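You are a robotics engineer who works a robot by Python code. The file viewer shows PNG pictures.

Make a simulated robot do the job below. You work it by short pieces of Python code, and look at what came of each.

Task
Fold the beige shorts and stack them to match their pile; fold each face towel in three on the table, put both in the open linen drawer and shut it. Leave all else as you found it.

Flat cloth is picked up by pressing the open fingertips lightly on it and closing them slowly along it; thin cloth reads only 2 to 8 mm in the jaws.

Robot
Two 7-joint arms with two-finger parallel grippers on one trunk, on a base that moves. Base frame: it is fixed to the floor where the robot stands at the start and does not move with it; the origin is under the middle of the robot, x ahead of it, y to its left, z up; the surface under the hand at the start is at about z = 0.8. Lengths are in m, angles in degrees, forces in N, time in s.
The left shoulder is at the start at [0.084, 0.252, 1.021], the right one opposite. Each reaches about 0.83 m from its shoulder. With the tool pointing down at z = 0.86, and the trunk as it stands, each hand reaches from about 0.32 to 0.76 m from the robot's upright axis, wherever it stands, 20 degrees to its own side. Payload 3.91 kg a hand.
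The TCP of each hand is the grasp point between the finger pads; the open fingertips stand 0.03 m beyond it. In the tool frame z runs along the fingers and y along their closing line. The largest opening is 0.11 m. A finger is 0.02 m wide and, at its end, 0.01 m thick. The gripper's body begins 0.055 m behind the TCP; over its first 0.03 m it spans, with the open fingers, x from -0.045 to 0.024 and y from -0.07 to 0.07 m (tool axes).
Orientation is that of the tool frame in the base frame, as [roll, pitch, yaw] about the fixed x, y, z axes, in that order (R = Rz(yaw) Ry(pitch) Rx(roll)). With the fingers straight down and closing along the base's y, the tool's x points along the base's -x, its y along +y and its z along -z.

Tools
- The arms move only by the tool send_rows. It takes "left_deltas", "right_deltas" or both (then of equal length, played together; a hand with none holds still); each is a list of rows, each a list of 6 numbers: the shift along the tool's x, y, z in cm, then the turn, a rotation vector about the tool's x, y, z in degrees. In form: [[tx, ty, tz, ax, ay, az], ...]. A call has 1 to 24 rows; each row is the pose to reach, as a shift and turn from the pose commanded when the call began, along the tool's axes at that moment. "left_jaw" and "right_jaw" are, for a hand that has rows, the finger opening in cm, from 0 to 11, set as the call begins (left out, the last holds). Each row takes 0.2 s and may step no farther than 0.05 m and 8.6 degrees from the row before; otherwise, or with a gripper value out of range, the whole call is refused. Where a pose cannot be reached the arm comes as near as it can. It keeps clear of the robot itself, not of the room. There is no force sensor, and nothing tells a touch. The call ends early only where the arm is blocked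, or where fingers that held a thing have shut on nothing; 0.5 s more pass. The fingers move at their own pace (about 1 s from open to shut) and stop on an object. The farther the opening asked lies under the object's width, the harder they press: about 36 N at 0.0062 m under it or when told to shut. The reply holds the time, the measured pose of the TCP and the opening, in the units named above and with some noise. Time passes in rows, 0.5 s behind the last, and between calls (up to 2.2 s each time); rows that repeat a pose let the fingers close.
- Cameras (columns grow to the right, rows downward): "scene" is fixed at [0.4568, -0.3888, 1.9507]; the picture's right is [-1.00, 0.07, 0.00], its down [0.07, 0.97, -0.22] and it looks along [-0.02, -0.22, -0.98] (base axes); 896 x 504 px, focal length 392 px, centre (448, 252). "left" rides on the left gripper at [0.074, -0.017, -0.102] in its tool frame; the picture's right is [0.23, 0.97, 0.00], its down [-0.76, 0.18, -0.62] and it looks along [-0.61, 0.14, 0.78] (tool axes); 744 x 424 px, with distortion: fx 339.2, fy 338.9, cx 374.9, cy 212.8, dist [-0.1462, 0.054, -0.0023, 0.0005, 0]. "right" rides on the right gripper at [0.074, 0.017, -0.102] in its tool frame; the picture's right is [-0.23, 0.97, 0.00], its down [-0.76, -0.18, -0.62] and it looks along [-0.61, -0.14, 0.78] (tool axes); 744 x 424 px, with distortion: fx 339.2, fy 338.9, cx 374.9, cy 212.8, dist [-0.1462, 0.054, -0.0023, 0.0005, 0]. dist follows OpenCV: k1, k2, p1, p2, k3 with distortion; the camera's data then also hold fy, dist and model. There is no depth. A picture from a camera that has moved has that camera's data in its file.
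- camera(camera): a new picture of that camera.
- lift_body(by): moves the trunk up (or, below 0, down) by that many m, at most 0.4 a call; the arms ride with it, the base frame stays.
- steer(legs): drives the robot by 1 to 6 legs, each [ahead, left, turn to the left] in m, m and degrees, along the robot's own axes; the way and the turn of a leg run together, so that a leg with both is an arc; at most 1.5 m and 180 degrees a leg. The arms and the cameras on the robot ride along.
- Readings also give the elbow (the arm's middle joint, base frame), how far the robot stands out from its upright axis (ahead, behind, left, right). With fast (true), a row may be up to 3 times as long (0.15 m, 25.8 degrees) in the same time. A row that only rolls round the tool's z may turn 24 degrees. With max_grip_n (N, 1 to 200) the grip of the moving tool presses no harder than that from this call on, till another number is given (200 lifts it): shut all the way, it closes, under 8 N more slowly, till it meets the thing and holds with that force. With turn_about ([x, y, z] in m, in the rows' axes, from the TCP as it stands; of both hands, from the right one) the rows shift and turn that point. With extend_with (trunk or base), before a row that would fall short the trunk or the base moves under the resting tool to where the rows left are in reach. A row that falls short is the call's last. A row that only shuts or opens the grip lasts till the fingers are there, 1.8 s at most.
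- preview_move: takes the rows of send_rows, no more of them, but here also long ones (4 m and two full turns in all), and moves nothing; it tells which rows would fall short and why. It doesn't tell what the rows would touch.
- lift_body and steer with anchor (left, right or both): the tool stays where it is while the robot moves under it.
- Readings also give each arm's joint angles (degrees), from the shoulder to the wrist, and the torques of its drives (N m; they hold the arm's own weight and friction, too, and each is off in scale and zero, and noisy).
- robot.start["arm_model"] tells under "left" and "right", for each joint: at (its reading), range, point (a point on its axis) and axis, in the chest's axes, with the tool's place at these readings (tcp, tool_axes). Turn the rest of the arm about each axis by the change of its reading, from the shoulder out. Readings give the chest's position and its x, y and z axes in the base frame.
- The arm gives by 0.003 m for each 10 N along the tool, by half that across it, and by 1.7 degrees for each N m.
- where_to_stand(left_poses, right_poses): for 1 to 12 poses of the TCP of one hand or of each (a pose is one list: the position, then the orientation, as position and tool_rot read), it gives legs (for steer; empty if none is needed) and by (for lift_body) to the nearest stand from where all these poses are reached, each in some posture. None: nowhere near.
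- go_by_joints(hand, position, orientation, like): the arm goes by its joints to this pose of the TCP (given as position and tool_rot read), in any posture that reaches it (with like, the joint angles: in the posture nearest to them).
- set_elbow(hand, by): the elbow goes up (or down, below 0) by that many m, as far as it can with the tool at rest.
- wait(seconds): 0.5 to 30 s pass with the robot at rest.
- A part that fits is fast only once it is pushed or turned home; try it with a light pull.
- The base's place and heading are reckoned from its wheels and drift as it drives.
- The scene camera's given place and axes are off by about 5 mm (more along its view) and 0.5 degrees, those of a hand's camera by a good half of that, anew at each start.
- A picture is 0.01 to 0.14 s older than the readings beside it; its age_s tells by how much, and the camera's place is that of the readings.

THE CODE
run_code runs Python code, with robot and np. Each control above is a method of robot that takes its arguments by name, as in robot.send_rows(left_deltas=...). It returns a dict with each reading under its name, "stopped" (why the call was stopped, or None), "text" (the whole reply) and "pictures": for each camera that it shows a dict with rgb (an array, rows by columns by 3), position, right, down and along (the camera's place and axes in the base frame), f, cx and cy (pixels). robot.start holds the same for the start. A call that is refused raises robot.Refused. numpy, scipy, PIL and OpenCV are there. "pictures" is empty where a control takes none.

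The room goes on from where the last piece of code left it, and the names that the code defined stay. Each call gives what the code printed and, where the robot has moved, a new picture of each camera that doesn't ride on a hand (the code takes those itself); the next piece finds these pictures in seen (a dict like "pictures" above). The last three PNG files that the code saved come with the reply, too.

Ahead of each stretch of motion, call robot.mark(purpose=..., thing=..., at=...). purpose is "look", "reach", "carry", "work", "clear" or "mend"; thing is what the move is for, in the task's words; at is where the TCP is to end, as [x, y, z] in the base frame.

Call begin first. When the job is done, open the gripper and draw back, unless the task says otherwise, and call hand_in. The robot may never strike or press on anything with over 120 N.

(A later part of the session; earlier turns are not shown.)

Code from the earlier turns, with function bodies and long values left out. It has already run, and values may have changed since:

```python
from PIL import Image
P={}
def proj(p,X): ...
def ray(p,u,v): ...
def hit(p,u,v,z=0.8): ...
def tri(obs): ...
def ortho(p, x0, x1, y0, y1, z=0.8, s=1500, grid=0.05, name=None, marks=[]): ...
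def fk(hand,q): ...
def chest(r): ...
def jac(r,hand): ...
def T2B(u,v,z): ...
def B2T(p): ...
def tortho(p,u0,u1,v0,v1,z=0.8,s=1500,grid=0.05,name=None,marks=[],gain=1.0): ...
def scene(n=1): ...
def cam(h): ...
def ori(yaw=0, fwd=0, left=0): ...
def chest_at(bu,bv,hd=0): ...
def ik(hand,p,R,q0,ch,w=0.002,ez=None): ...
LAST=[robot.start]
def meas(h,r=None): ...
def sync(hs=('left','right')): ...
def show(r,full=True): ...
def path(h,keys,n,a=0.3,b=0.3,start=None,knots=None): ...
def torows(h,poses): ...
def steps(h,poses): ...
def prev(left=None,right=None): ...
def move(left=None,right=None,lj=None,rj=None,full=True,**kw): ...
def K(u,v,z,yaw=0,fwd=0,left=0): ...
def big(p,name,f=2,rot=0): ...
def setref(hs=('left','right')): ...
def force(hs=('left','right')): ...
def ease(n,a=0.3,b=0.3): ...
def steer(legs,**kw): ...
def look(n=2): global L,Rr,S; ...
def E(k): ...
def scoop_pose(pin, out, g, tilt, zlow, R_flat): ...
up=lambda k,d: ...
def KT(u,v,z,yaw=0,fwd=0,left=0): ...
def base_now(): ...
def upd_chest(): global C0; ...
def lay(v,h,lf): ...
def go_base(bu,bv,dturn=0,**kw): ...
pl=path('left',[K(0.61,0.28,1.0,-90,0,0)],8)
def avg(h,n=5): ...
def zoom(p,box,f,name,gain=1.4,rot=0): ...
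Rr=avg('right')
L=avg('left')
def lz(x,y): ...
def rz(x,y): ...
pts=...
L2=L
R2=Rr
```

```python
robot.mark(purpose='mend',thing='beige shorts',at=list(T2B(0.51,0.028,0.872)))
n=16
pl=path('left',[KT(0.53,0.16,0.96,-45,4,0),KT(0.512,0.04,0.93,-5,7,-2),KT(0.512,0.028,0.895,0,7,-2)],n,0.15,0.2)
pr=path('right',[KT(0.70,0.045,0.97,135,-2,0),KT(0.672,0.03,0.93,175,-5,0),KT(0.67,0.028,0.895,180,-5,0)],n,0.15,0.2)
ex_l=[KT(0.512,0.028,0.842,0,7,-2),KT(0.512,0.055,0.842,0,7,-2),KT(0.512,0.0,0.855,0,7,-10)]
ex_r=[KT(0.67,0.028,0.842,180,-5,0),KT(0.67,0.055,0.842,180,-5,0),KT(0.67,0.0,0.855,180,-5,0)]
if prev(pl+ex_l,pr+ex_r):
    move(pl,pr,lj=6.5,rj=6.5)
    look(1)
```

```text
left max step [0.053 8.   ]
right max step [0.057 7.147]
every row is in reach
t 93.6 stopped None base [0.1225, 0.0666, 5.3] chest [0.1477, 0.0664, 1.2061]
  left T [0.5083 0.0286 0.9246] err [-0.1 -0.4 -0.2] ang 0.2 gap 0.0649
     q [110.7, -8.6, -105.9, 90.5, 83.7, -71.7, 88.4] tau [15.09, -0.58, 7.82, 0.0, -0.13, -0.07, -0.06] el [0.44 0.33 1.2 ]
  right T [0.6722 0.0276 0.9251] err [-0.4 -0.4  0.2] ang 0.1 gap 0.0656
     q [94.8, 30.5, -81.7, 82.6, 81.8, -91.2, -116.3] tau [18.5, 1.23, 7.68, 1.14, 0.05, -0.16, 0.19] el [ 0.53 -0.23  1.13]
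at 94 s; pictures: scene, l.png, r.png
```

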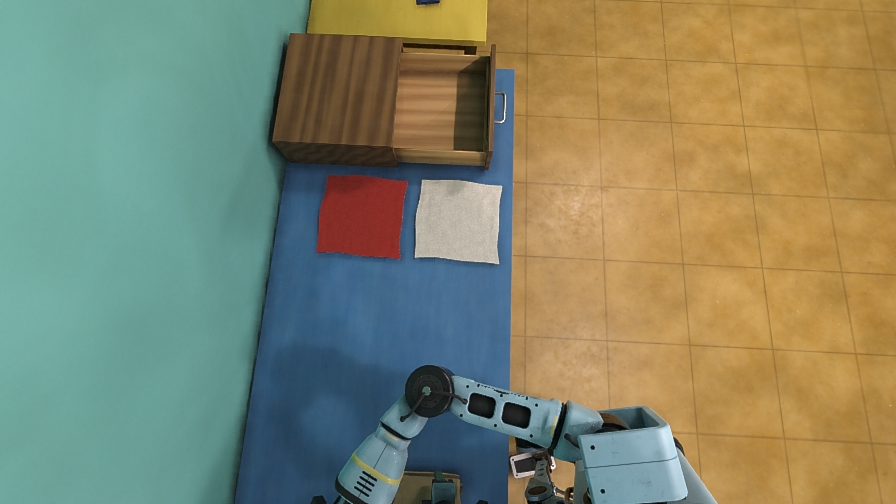

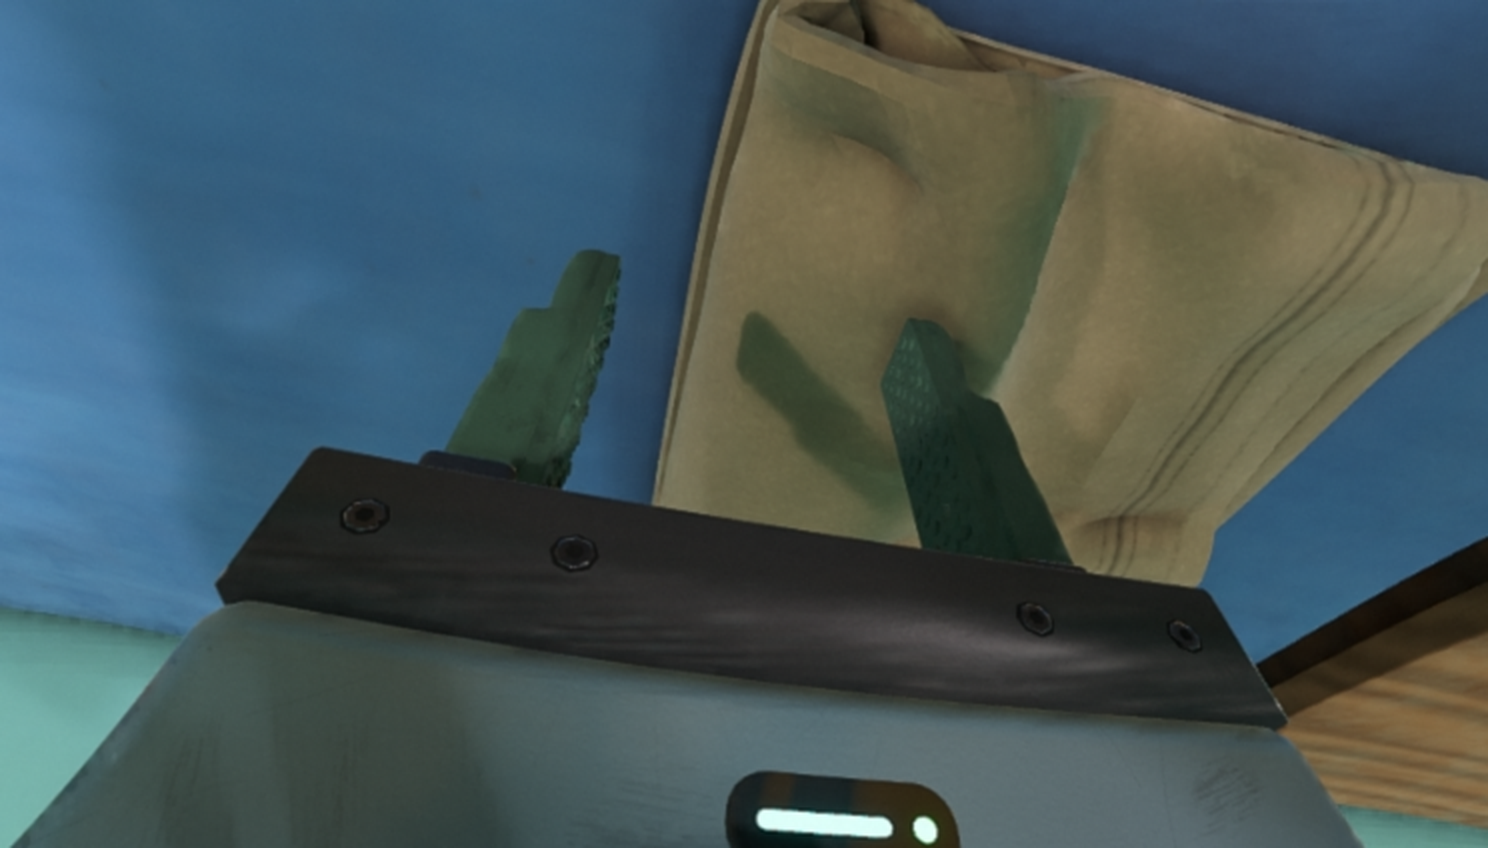

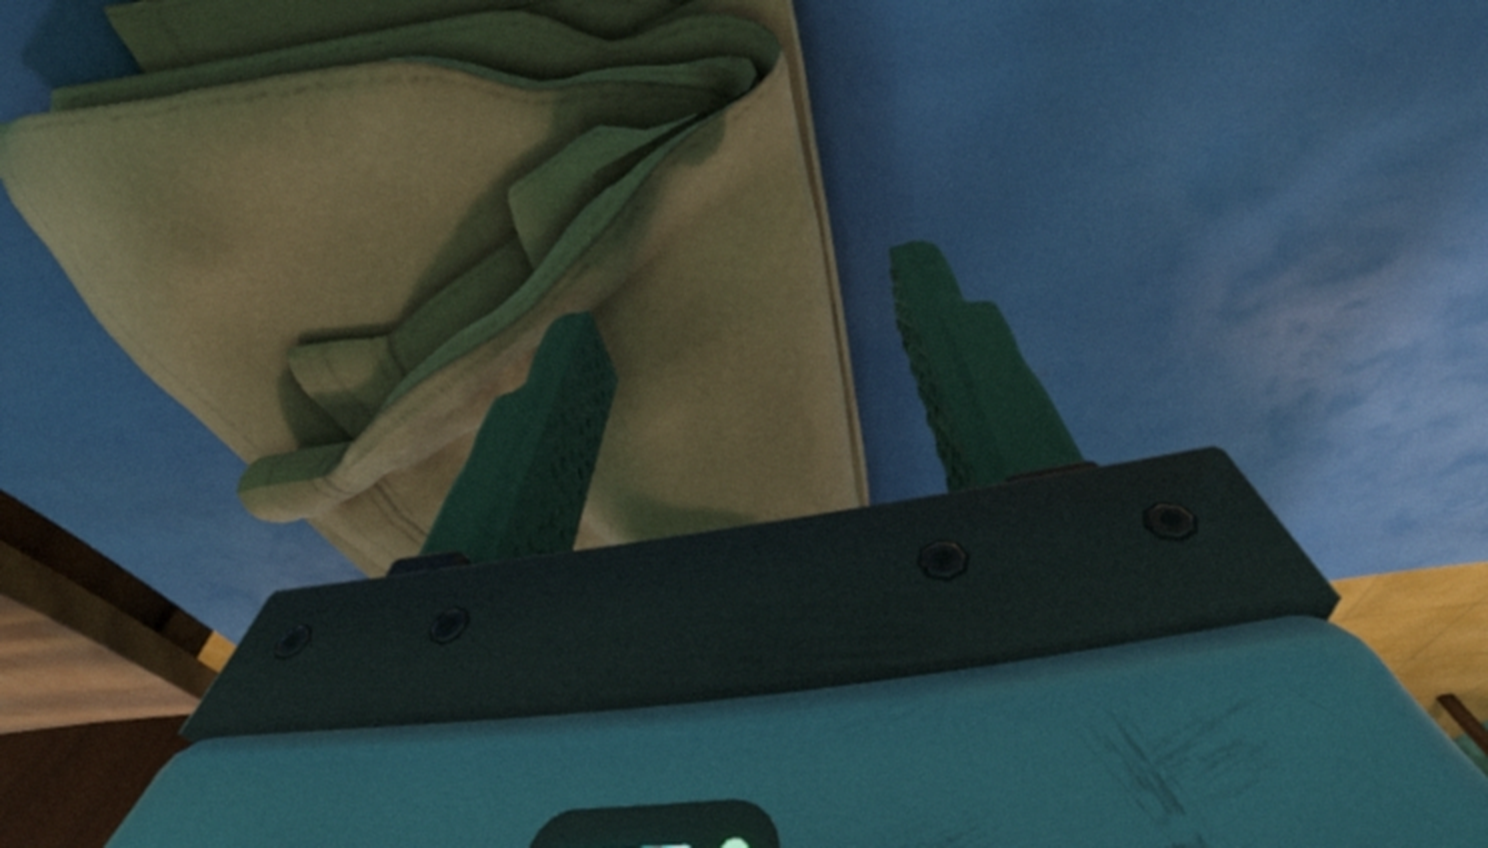

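```python
L3,R3=L,Rr
for k,obs in {'apex far':[(R3,390,25),(R2,300+345/6,25/6)],'pile hem':[(R3,53,5),(R2,357.5,190)],'outer hem':[(R3,26,45),(R2,300+445/6,1265/6)],
  'inner corner':[(R3,146,174),(L2,*lz(470,402))],'inner stitch':[(R3,195,168),(L2,*lz(522,275))],'zpleat':[(R3,255,95),(R2,300+570/6,100)],'near stitch':[(L3,695,82),(L2,*lz(1388,447))]}.items():
    X,res=tri(obs); print(k,B2T(X).round(3),res)
a=tortho(L3,0.42,0.62,-0.06,0.28,z=0.85,s=3500,gain=1.3,grid=0.02); b=tortho(R3,0.58,0.78,-0.06,0.28,z=0.85,s=3500,gain=1.6,grid=0.02)
Image.fromarray(np.vstack([b,a])).save('o1.png')
```

```text
apex far [0.711 0.01  0.847] [array([-0.4,  0.3]), array([-0.2, -0.2])]
pile hem [0.761 0.195 0.807] [array([-0.8, -0.3]), array([ 0.1, -0.2])]
outer hem [0.748 0.223 0.814] [array([-1.2, -0.4]), array([ 0.2, -0.3])]
inner corner [0.658 0.192 0.838] [array([1.8, 1.2]), array([ 1.4, -0.3])]
inner stitch [0.655 0.153 0.839] [array([0.6, 0.5]), array([ 0.5, -0.1])]
zpleat [0.698 0.082 0.859] [array([-0.8,  0.2]), array([-0. , -0.5])]
near stitch [0.452 0.171 0.856] [array([-3.5,  1.9]), array([-1.6, -0.6])]
at 94 s; pictures: o1.png
```

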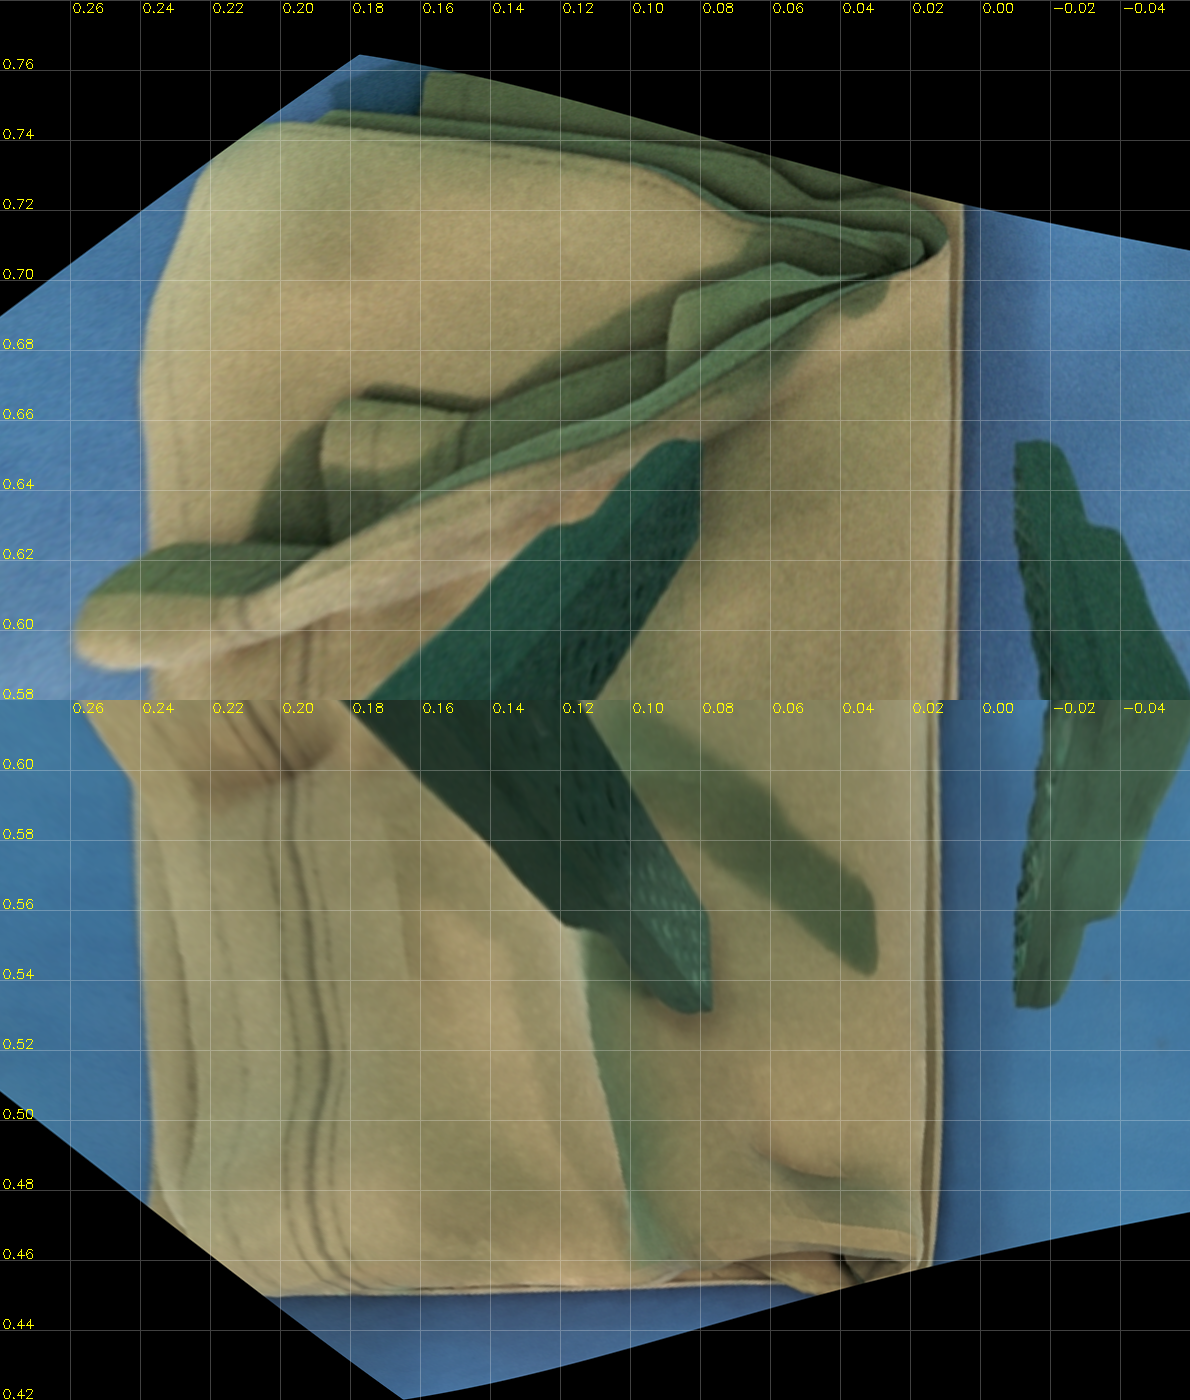

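```python
def A_l(v,z,lf=-6): return KT(0.515,v,z,0,7,lf)
def A_r(v,z,lf=-6): return KT(0.665,v,z,180,-5,lf)
pl=path('left',[A_l(0.034,0.8395)],5); pr=path('right',[A_r(0.029,0.8385)],5)
setref(); move(pl,pr,lj=5.2,rj=5.2,full=False); force()
look(1)
```

```text
t 95.0 stopped None base [0.1225, 0.0666, 5.3] chest [0.1472, 0.0665, 1.2062]
  left T [0.511  0.0363 0.8701] err [-0.5 -0.8  1. ] ang 0.3 gap 0.052
  right T [0.6674 0.0324 0.8695] err [-0.2  0.3  1.3] ang 0.2 gap 0.0524
force on tool {'left': array([1.1, 1. , 2. ]), 'right': array([0.5, 0.4, 3.9])}
at 95 s; pictures: scene, l.png, r.png
```

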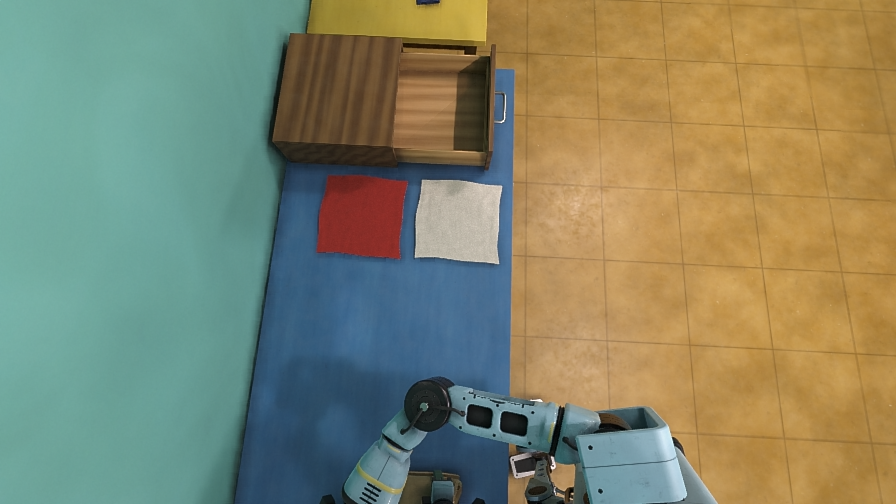

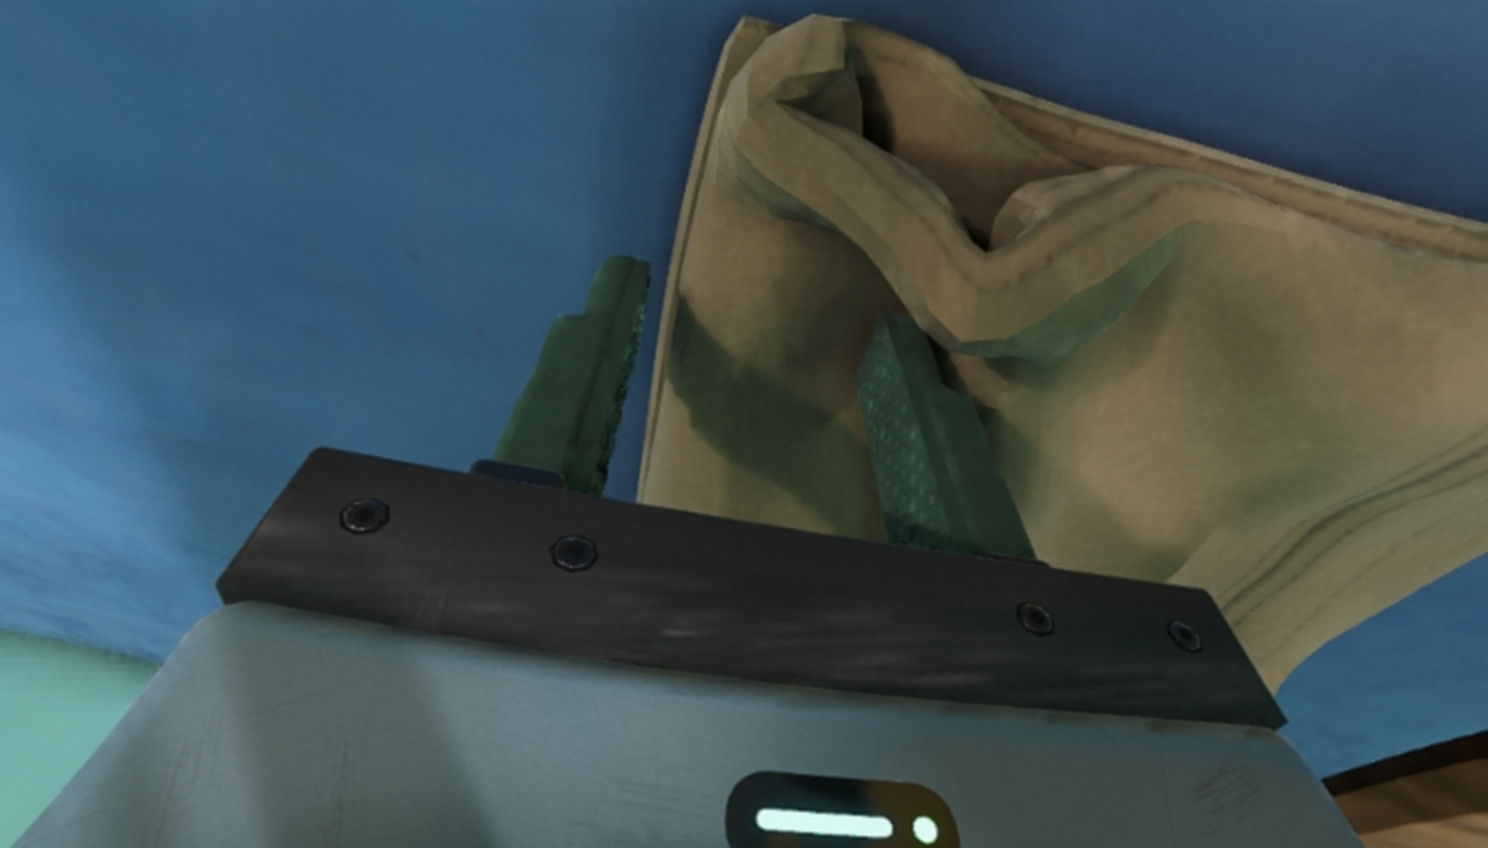

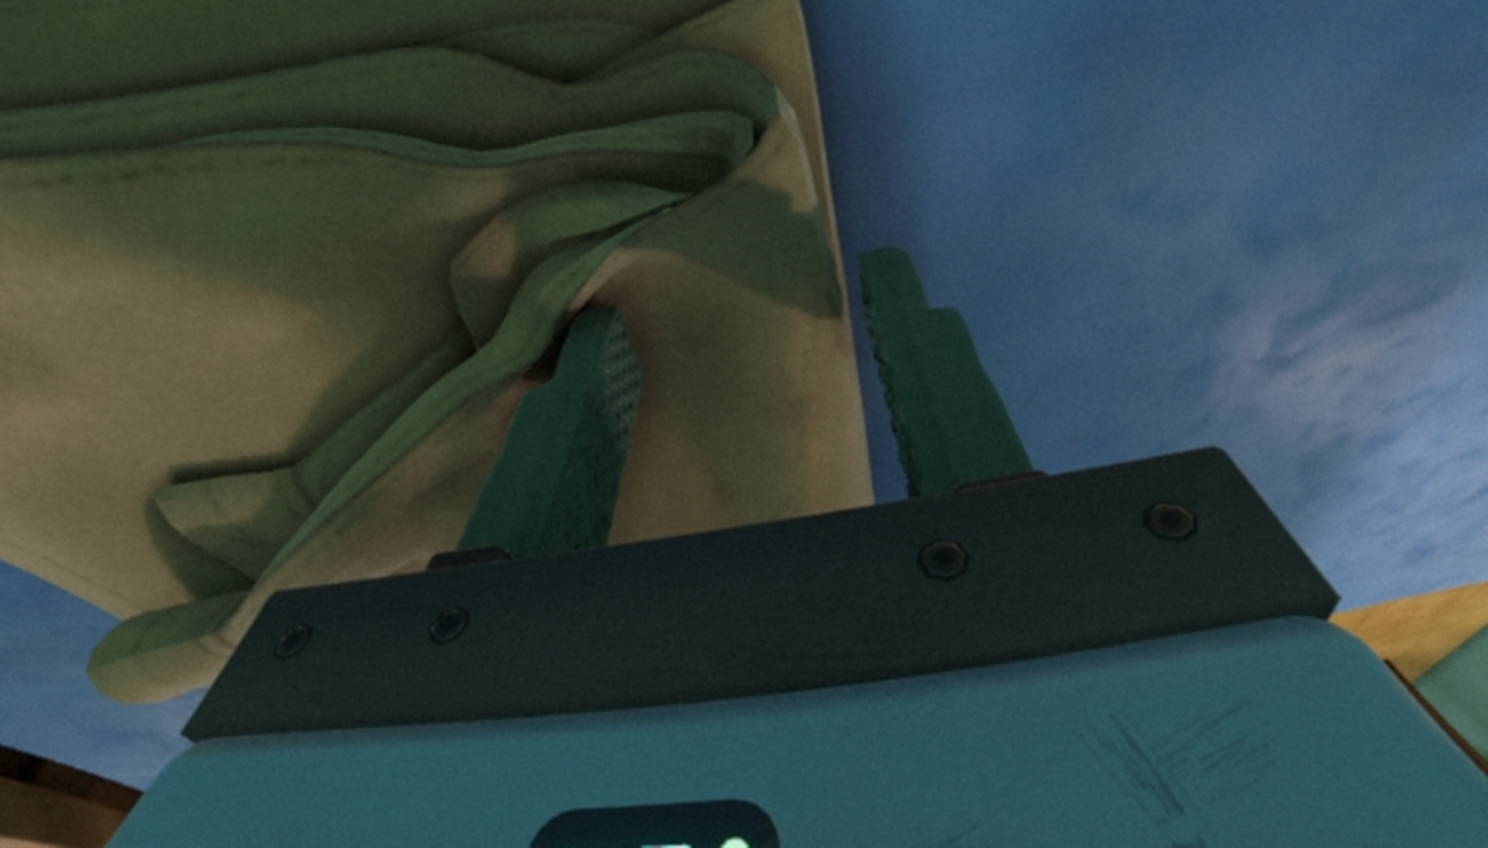

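```python
move([A_l(0.044,0.8368,-2)],[A_r(0.039,0.836,-2)],lj=3.2,rj=3.2,full=False); force()
look(1)
```

```text
t 95.8 stopped None base [0.1225, 0.0665, 5.3] chest [0.1475, 0.0665, 1.206]
  left T [0.5112 0.044  0.8672] err [-0.3 -1.   0.6] ang 0.1 gap 0.032
  right T [0.6669 0.0392 0.8666] err [-0.8 -0.8  0.7] ang 0.1 gap 0.0292
force on tool {'left': array([ 0.8, -0.4,  0.8]), 'right': array([ 0.2, -1.8,  2.5])}
at 96 s; pictures: scene, l.png, r.png
```

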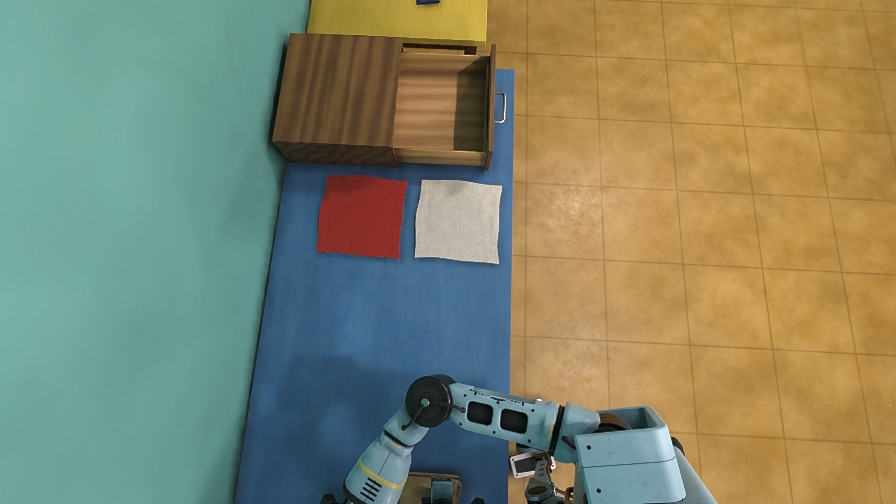

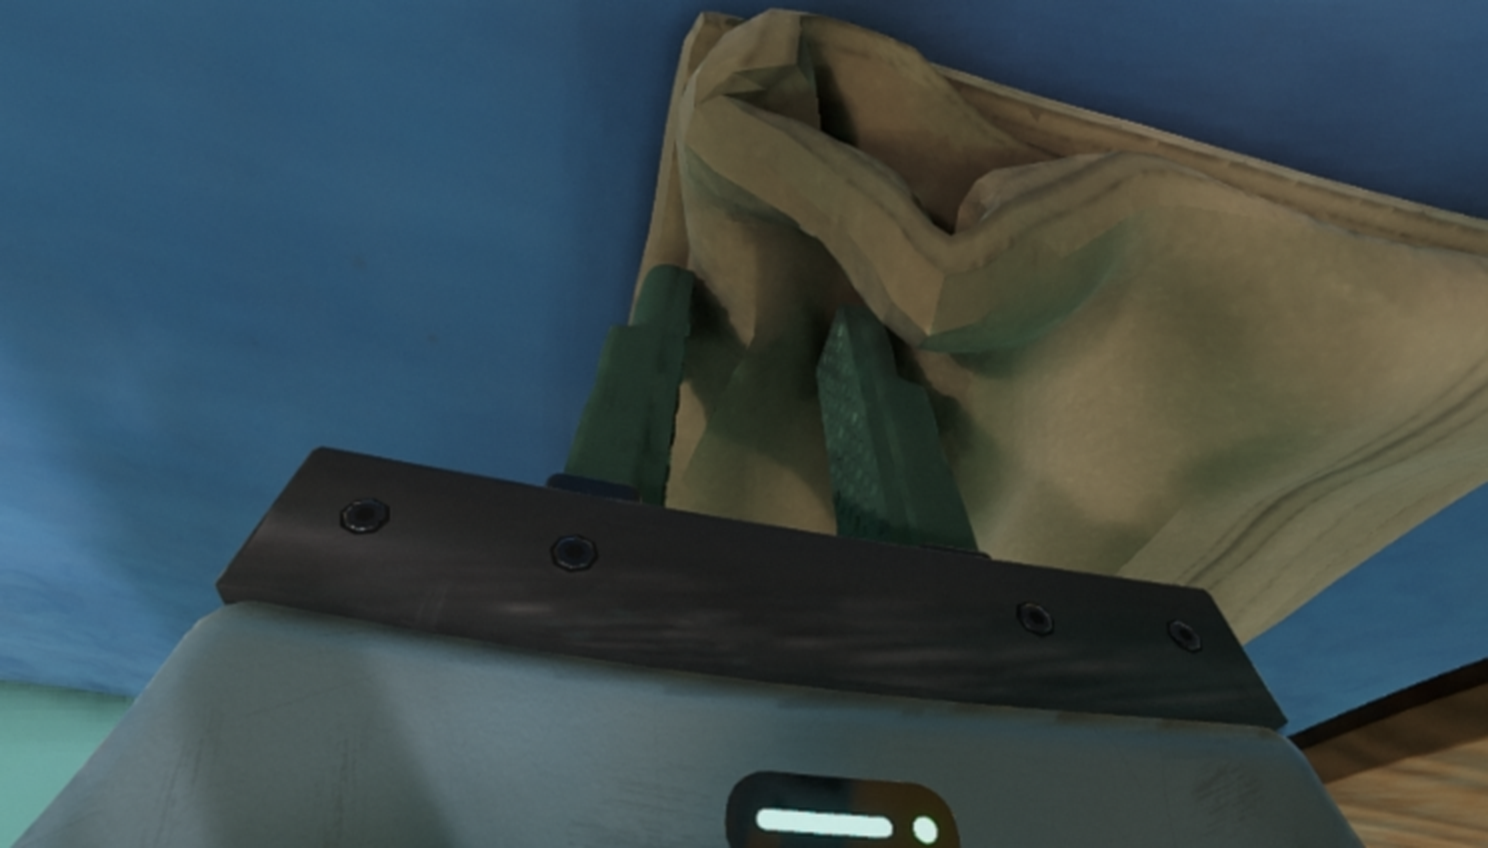

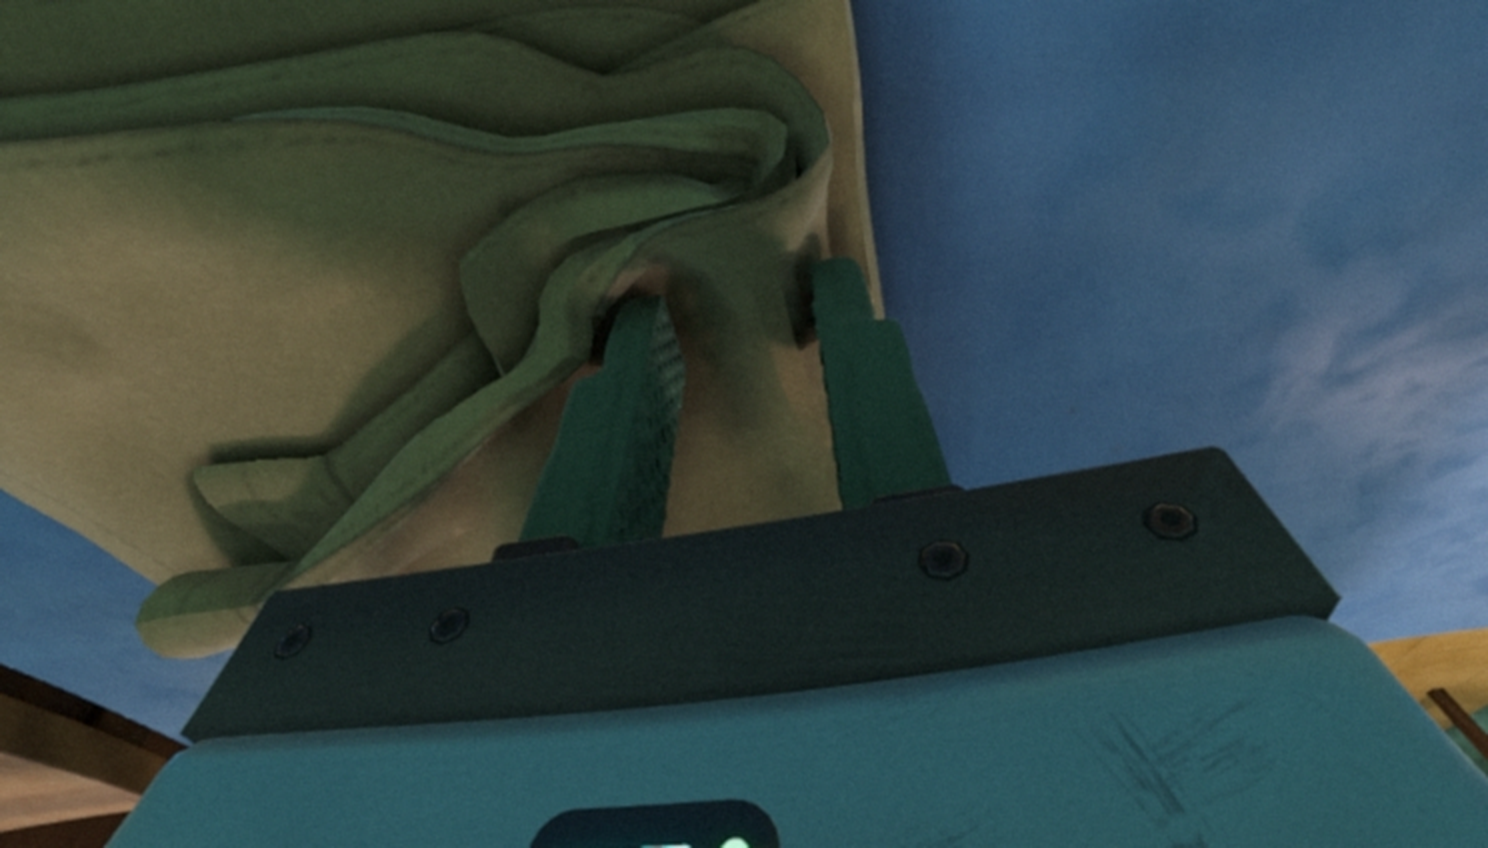

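```python
move([A_l(0.049,0.8352,-2)],[A_r(0.044,0.8348,-2)],lj=0,rj=0,full=False,max_grip_n=30); force()
g=[LAST[0]['left_finger_gap'],LAST[0]['right_finger_gap']]
look(1)
```

```text
t 97.2 stopped None base [0.1225, 0.0666, 5.3] chest [0.1469, 0.0662, 1.207]
  left T [0.5114 0.0489 0.8656] err [-0.1 -1.2  0.6] ang 0.2 gap 0.0051
  right T [0.6666 0.0441 0.866 ] err [-1.1 -0.8  1.3] ang 0.3 gap 0.0102
force on tool {'left': array([ 2.6, -1.3,  1.6]), 'right': array([-0.8, -2. ,  2.2])}
at 97 s; pictures: scene, l.png, r.png
```

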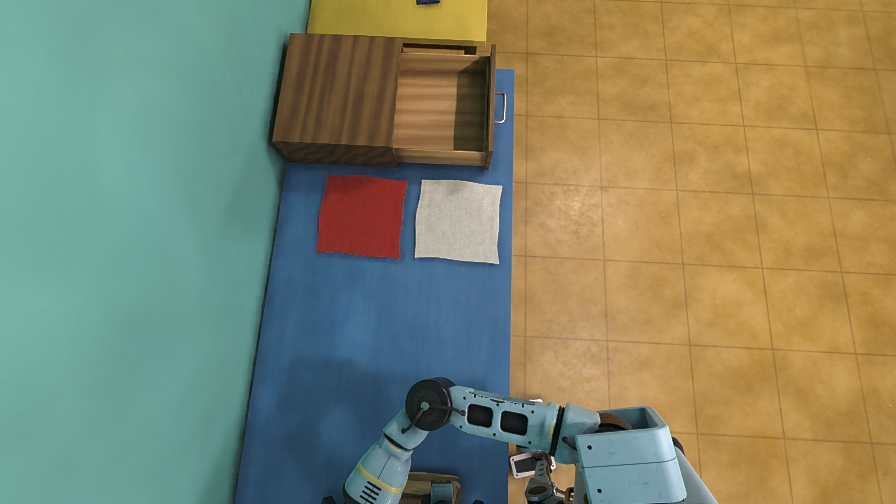

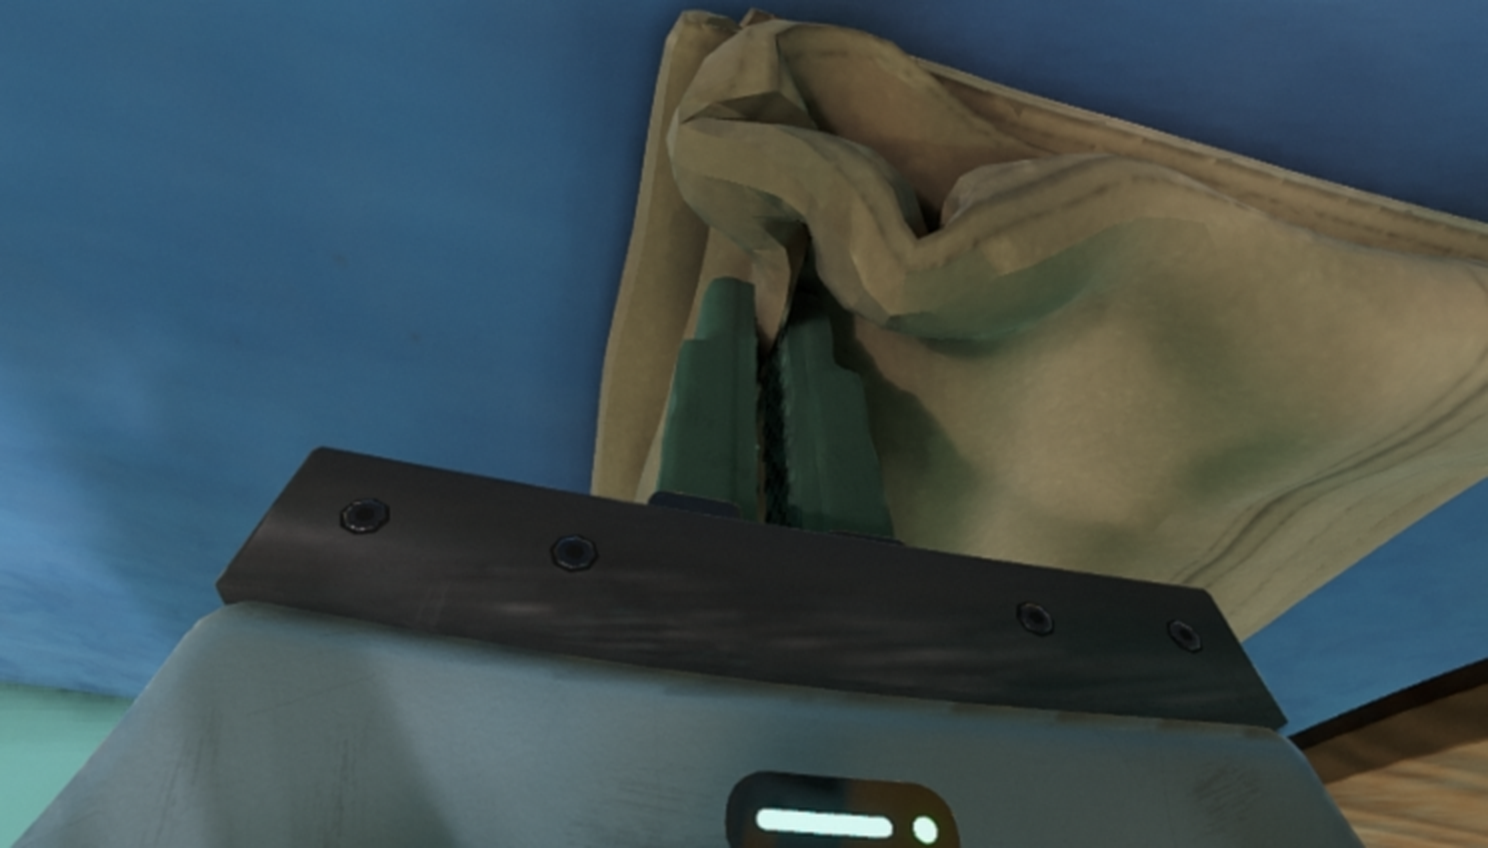

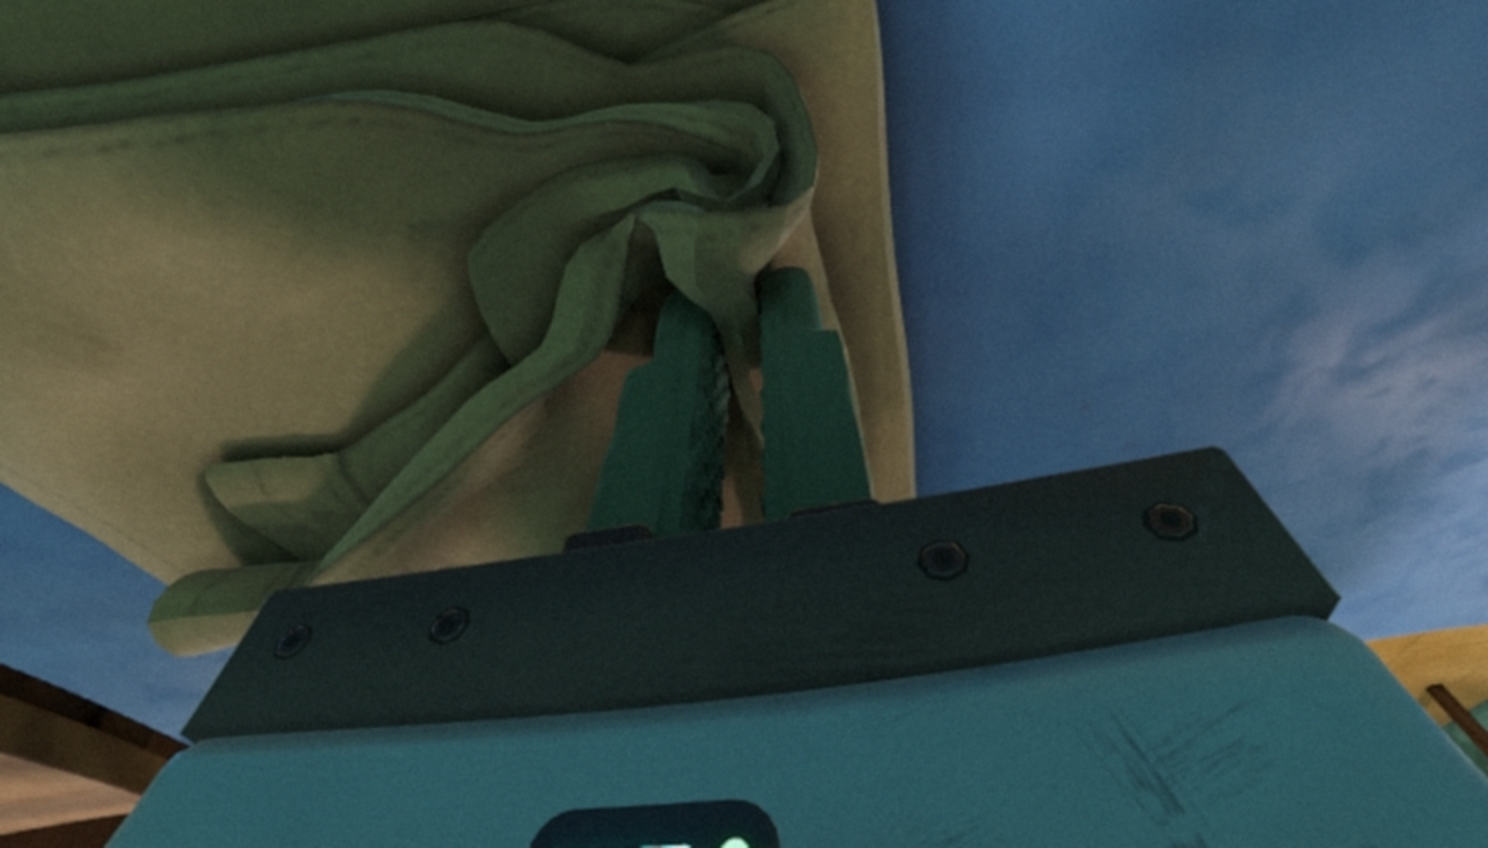

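```python
pl=path('left',[A_l(0.04,0.852,-4),A_l(-0.012,0.858,-12)],7); pr=path('right',[A_r(0.035,0.852,-3),A_r(-0.015,0.858,-6)],7)
if prev(pl,pr):
    move(pl,pr,full=False); look(1)
    tortho(Rr,0.56,0.78,-0.08,0.30,z=0.837,s=3500,gain=1.6,grid=0.02,name='o1.png')
```

```text
left max step [0.014 2.177]
right max step [0.015 0.849]
every row is in reach
t 99.0 stopped None base [0.1225, 0.0666, 5.3] chest [0.1476, 0.0664, 1.2066]
  left T [ 0.5113 -0.0066  0.8867] err [-0.3 -0.8 -0.4] ang 0.3 gap 0.0048
  right T [ 0.6675 -0.012   0.8884] err [-0.1 -0.2  0.7] ang 0.2 gap 0.0099
at 99 s; pictures: scene, l.png, r.png, o1.png
```

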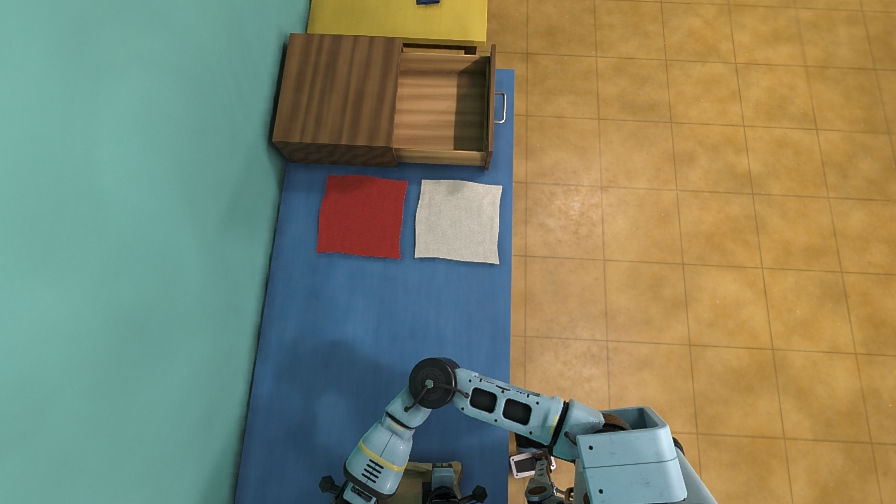

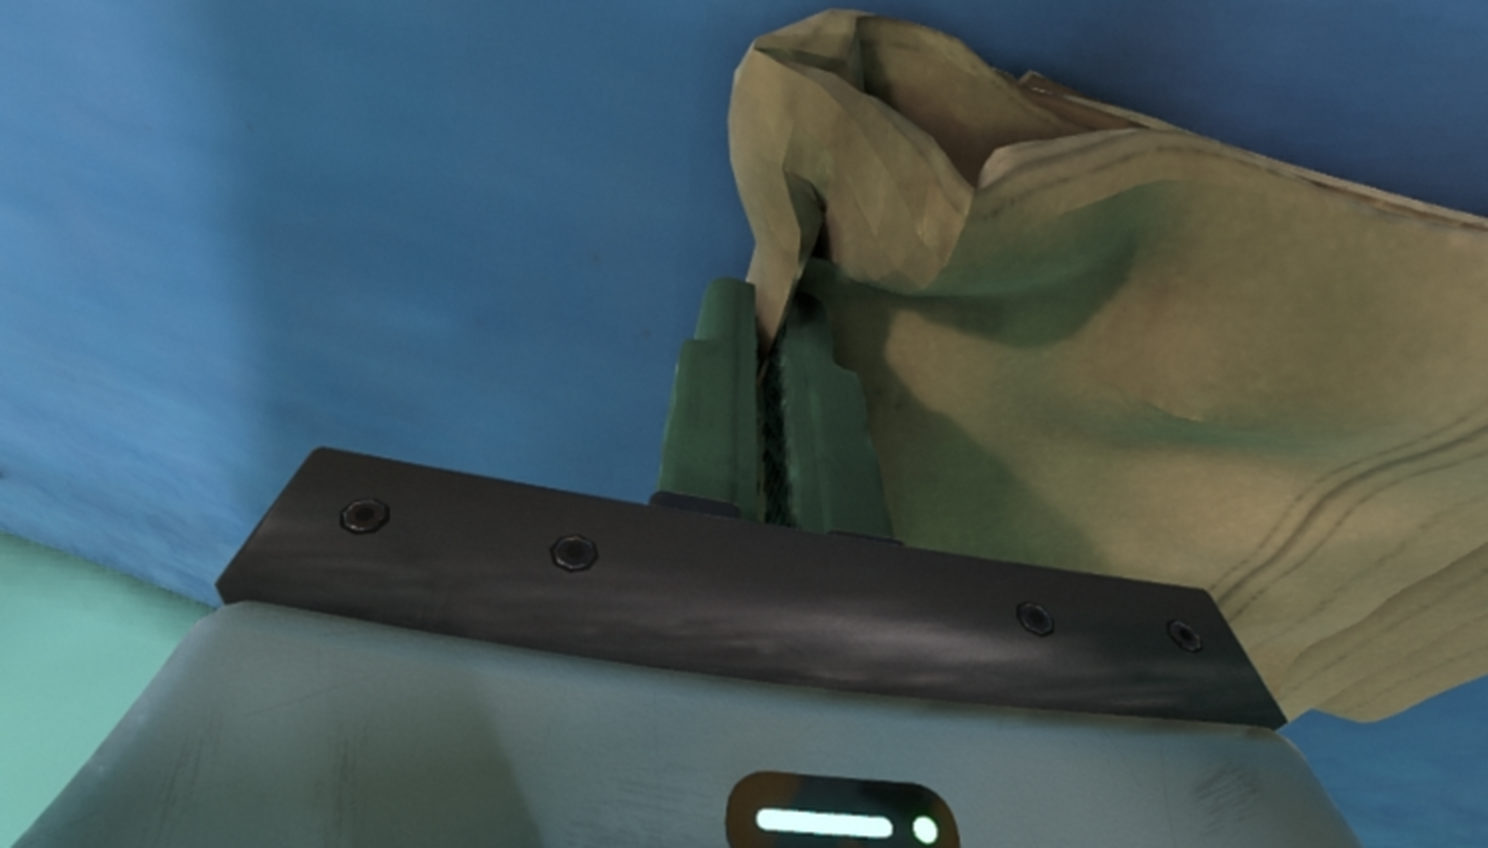

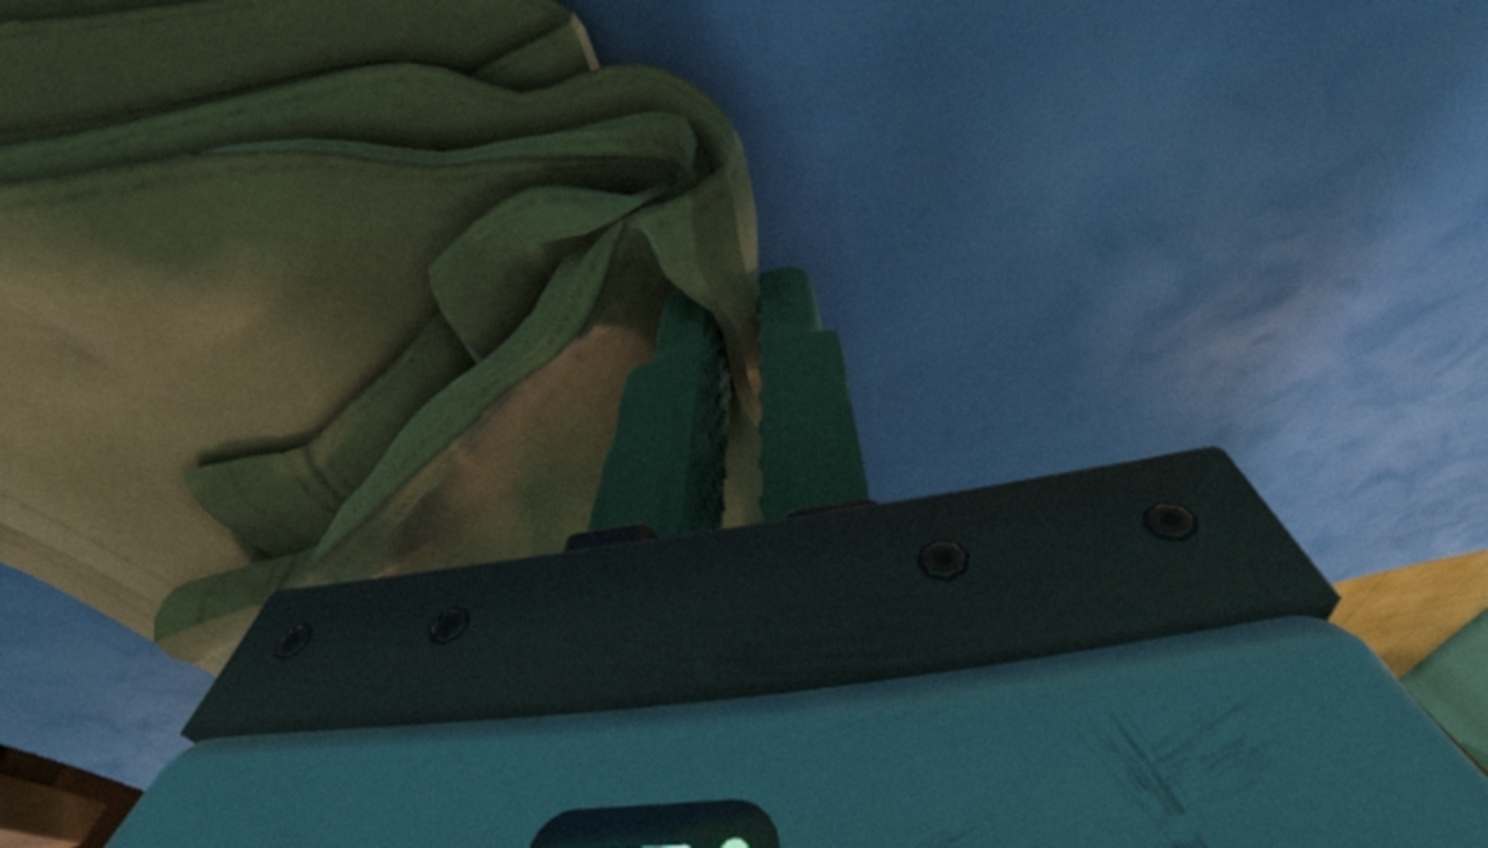

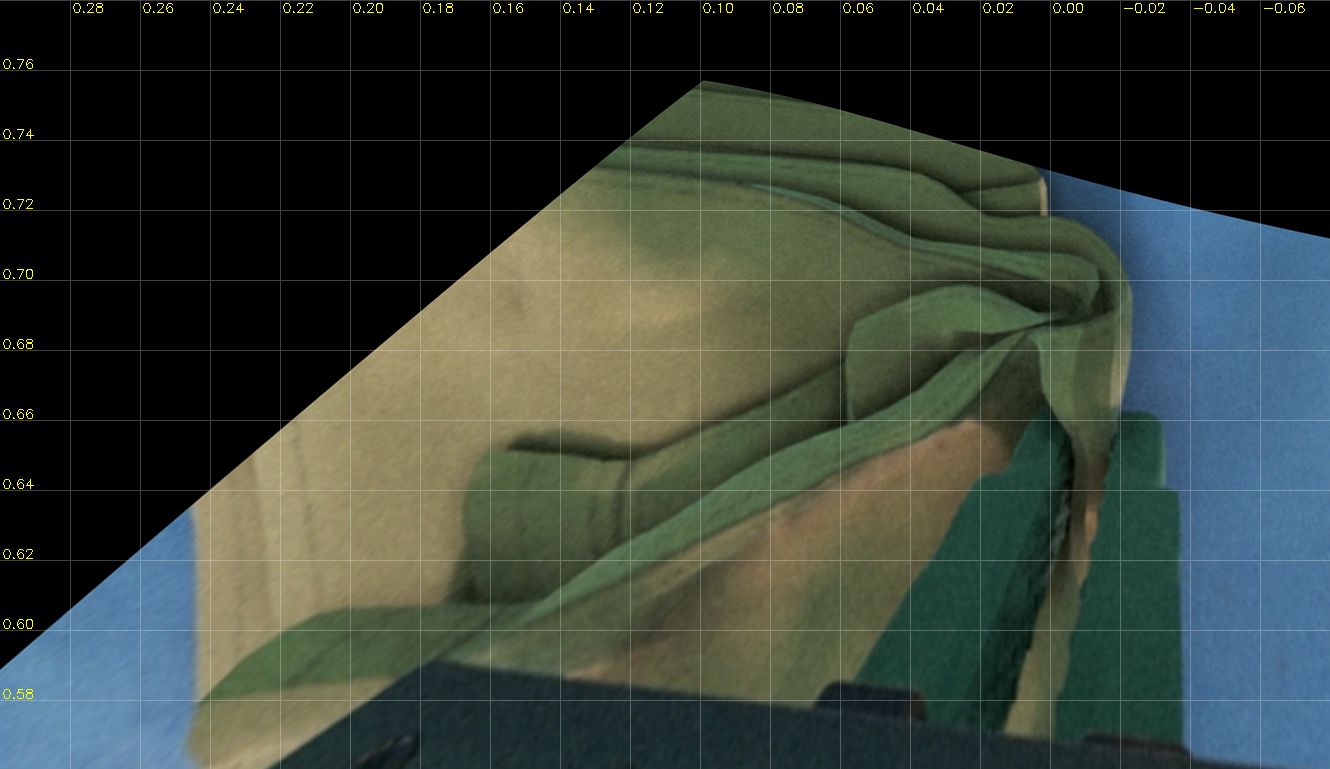

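```python
pl=path('left',[KT(0.518,-0.037,0.85,0,7,-19)],4); pr=path('right',[KT(0.67,-0.039,0.85,180,-5,-6)],4)
if prev(pl,pr):
    move(pl,pr,full=False)
    robot.mark(purpose='mend',thing='beige shorts',at=list(T2B(0.52,0.15,0.93)))
    n=11
    pl=path('left',[KT(0.518,-0.038,0.87,0,7,-18),KT(0.516,0.0,0.925,0,7,-10),KT(0.505,0.15,0.91,0,9,0)],n,0.3,0.25,knots=[0,0.2,0.5,1])
    pr=path('right',[KT(0.67,-0.04,0.87,180,-5,-6),KT(0.665,0.0,0.925,180,-6,-3),KT(0.645,0.12,0.91,180,-8,0)],n,0.3,0.25,knots=[0,0.2,0.5,1])
    if prev(pl,pr):
        move(pl,pr,lj=4.5,rj=4.5); look(1)
        a=tortho(L,0.42,0.62,-0.08,0.30,z=0.85,s=3500,gain=1.3,grid=0.02); b=tortho(Rr,0.56,0.78,-0.08,0.30,z=0.84,s=3500,gain=1.6,grid=0.02)
        Image.fromarray(np.vstack([b,a])).save('o1.png')
```

```text
left max step [0.008 2.458]
right max step [0.009 0.   ]
every row is in reach
t 100.7 stopped None base [0.1225, 0.0666, 5.3] chest [0.1476, 0.0665, 1.2067]
  left T [ 0.5152 -0.0274  0.878 ] err [ 0.6 -0.3 -0.2] ang 0.2 gap 0.0048
  right T [ 0.6725 -0.0367  0.8801] err [-0.2 -0.8  0.4] ang 0.3 gap 0.0099
left max step [0.039 3.344]
right max step [0.035 1.322]
every row is in reach
t 103.4 stopped None base [0.1225, 0.0666, 5.3] chest [0.1472, 0.0664, 1.2071]
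  left T [0.5001 0.1492 0.9398] err [-0.3 -0.8  0.2] ang 0.1 gap 0.0449
     q [114.9, 10.7, -108.2, 109.6, 79.8, -71.6, 88.8] tau [15.81, -0.96, 7.66, 0.19, -0.02, -0.22, 0.07] el [0.42 0.44 1.22]
  right T [0.6486 0.119  0.9399] err [-0.7 -0.9  0.2] ang 0.3 gap 0.0445
     q [96.8, 17.1, -82.4, 74.6, 84.6, -93.2, -110.5] tau [19.94, 0.81, 7.74, 1.92, 0.16, -0.07, 0.07] el [ 0.54 -0.16  1.13]
at 103 s; pictures: scene, l.png, r.png, o1.png
```

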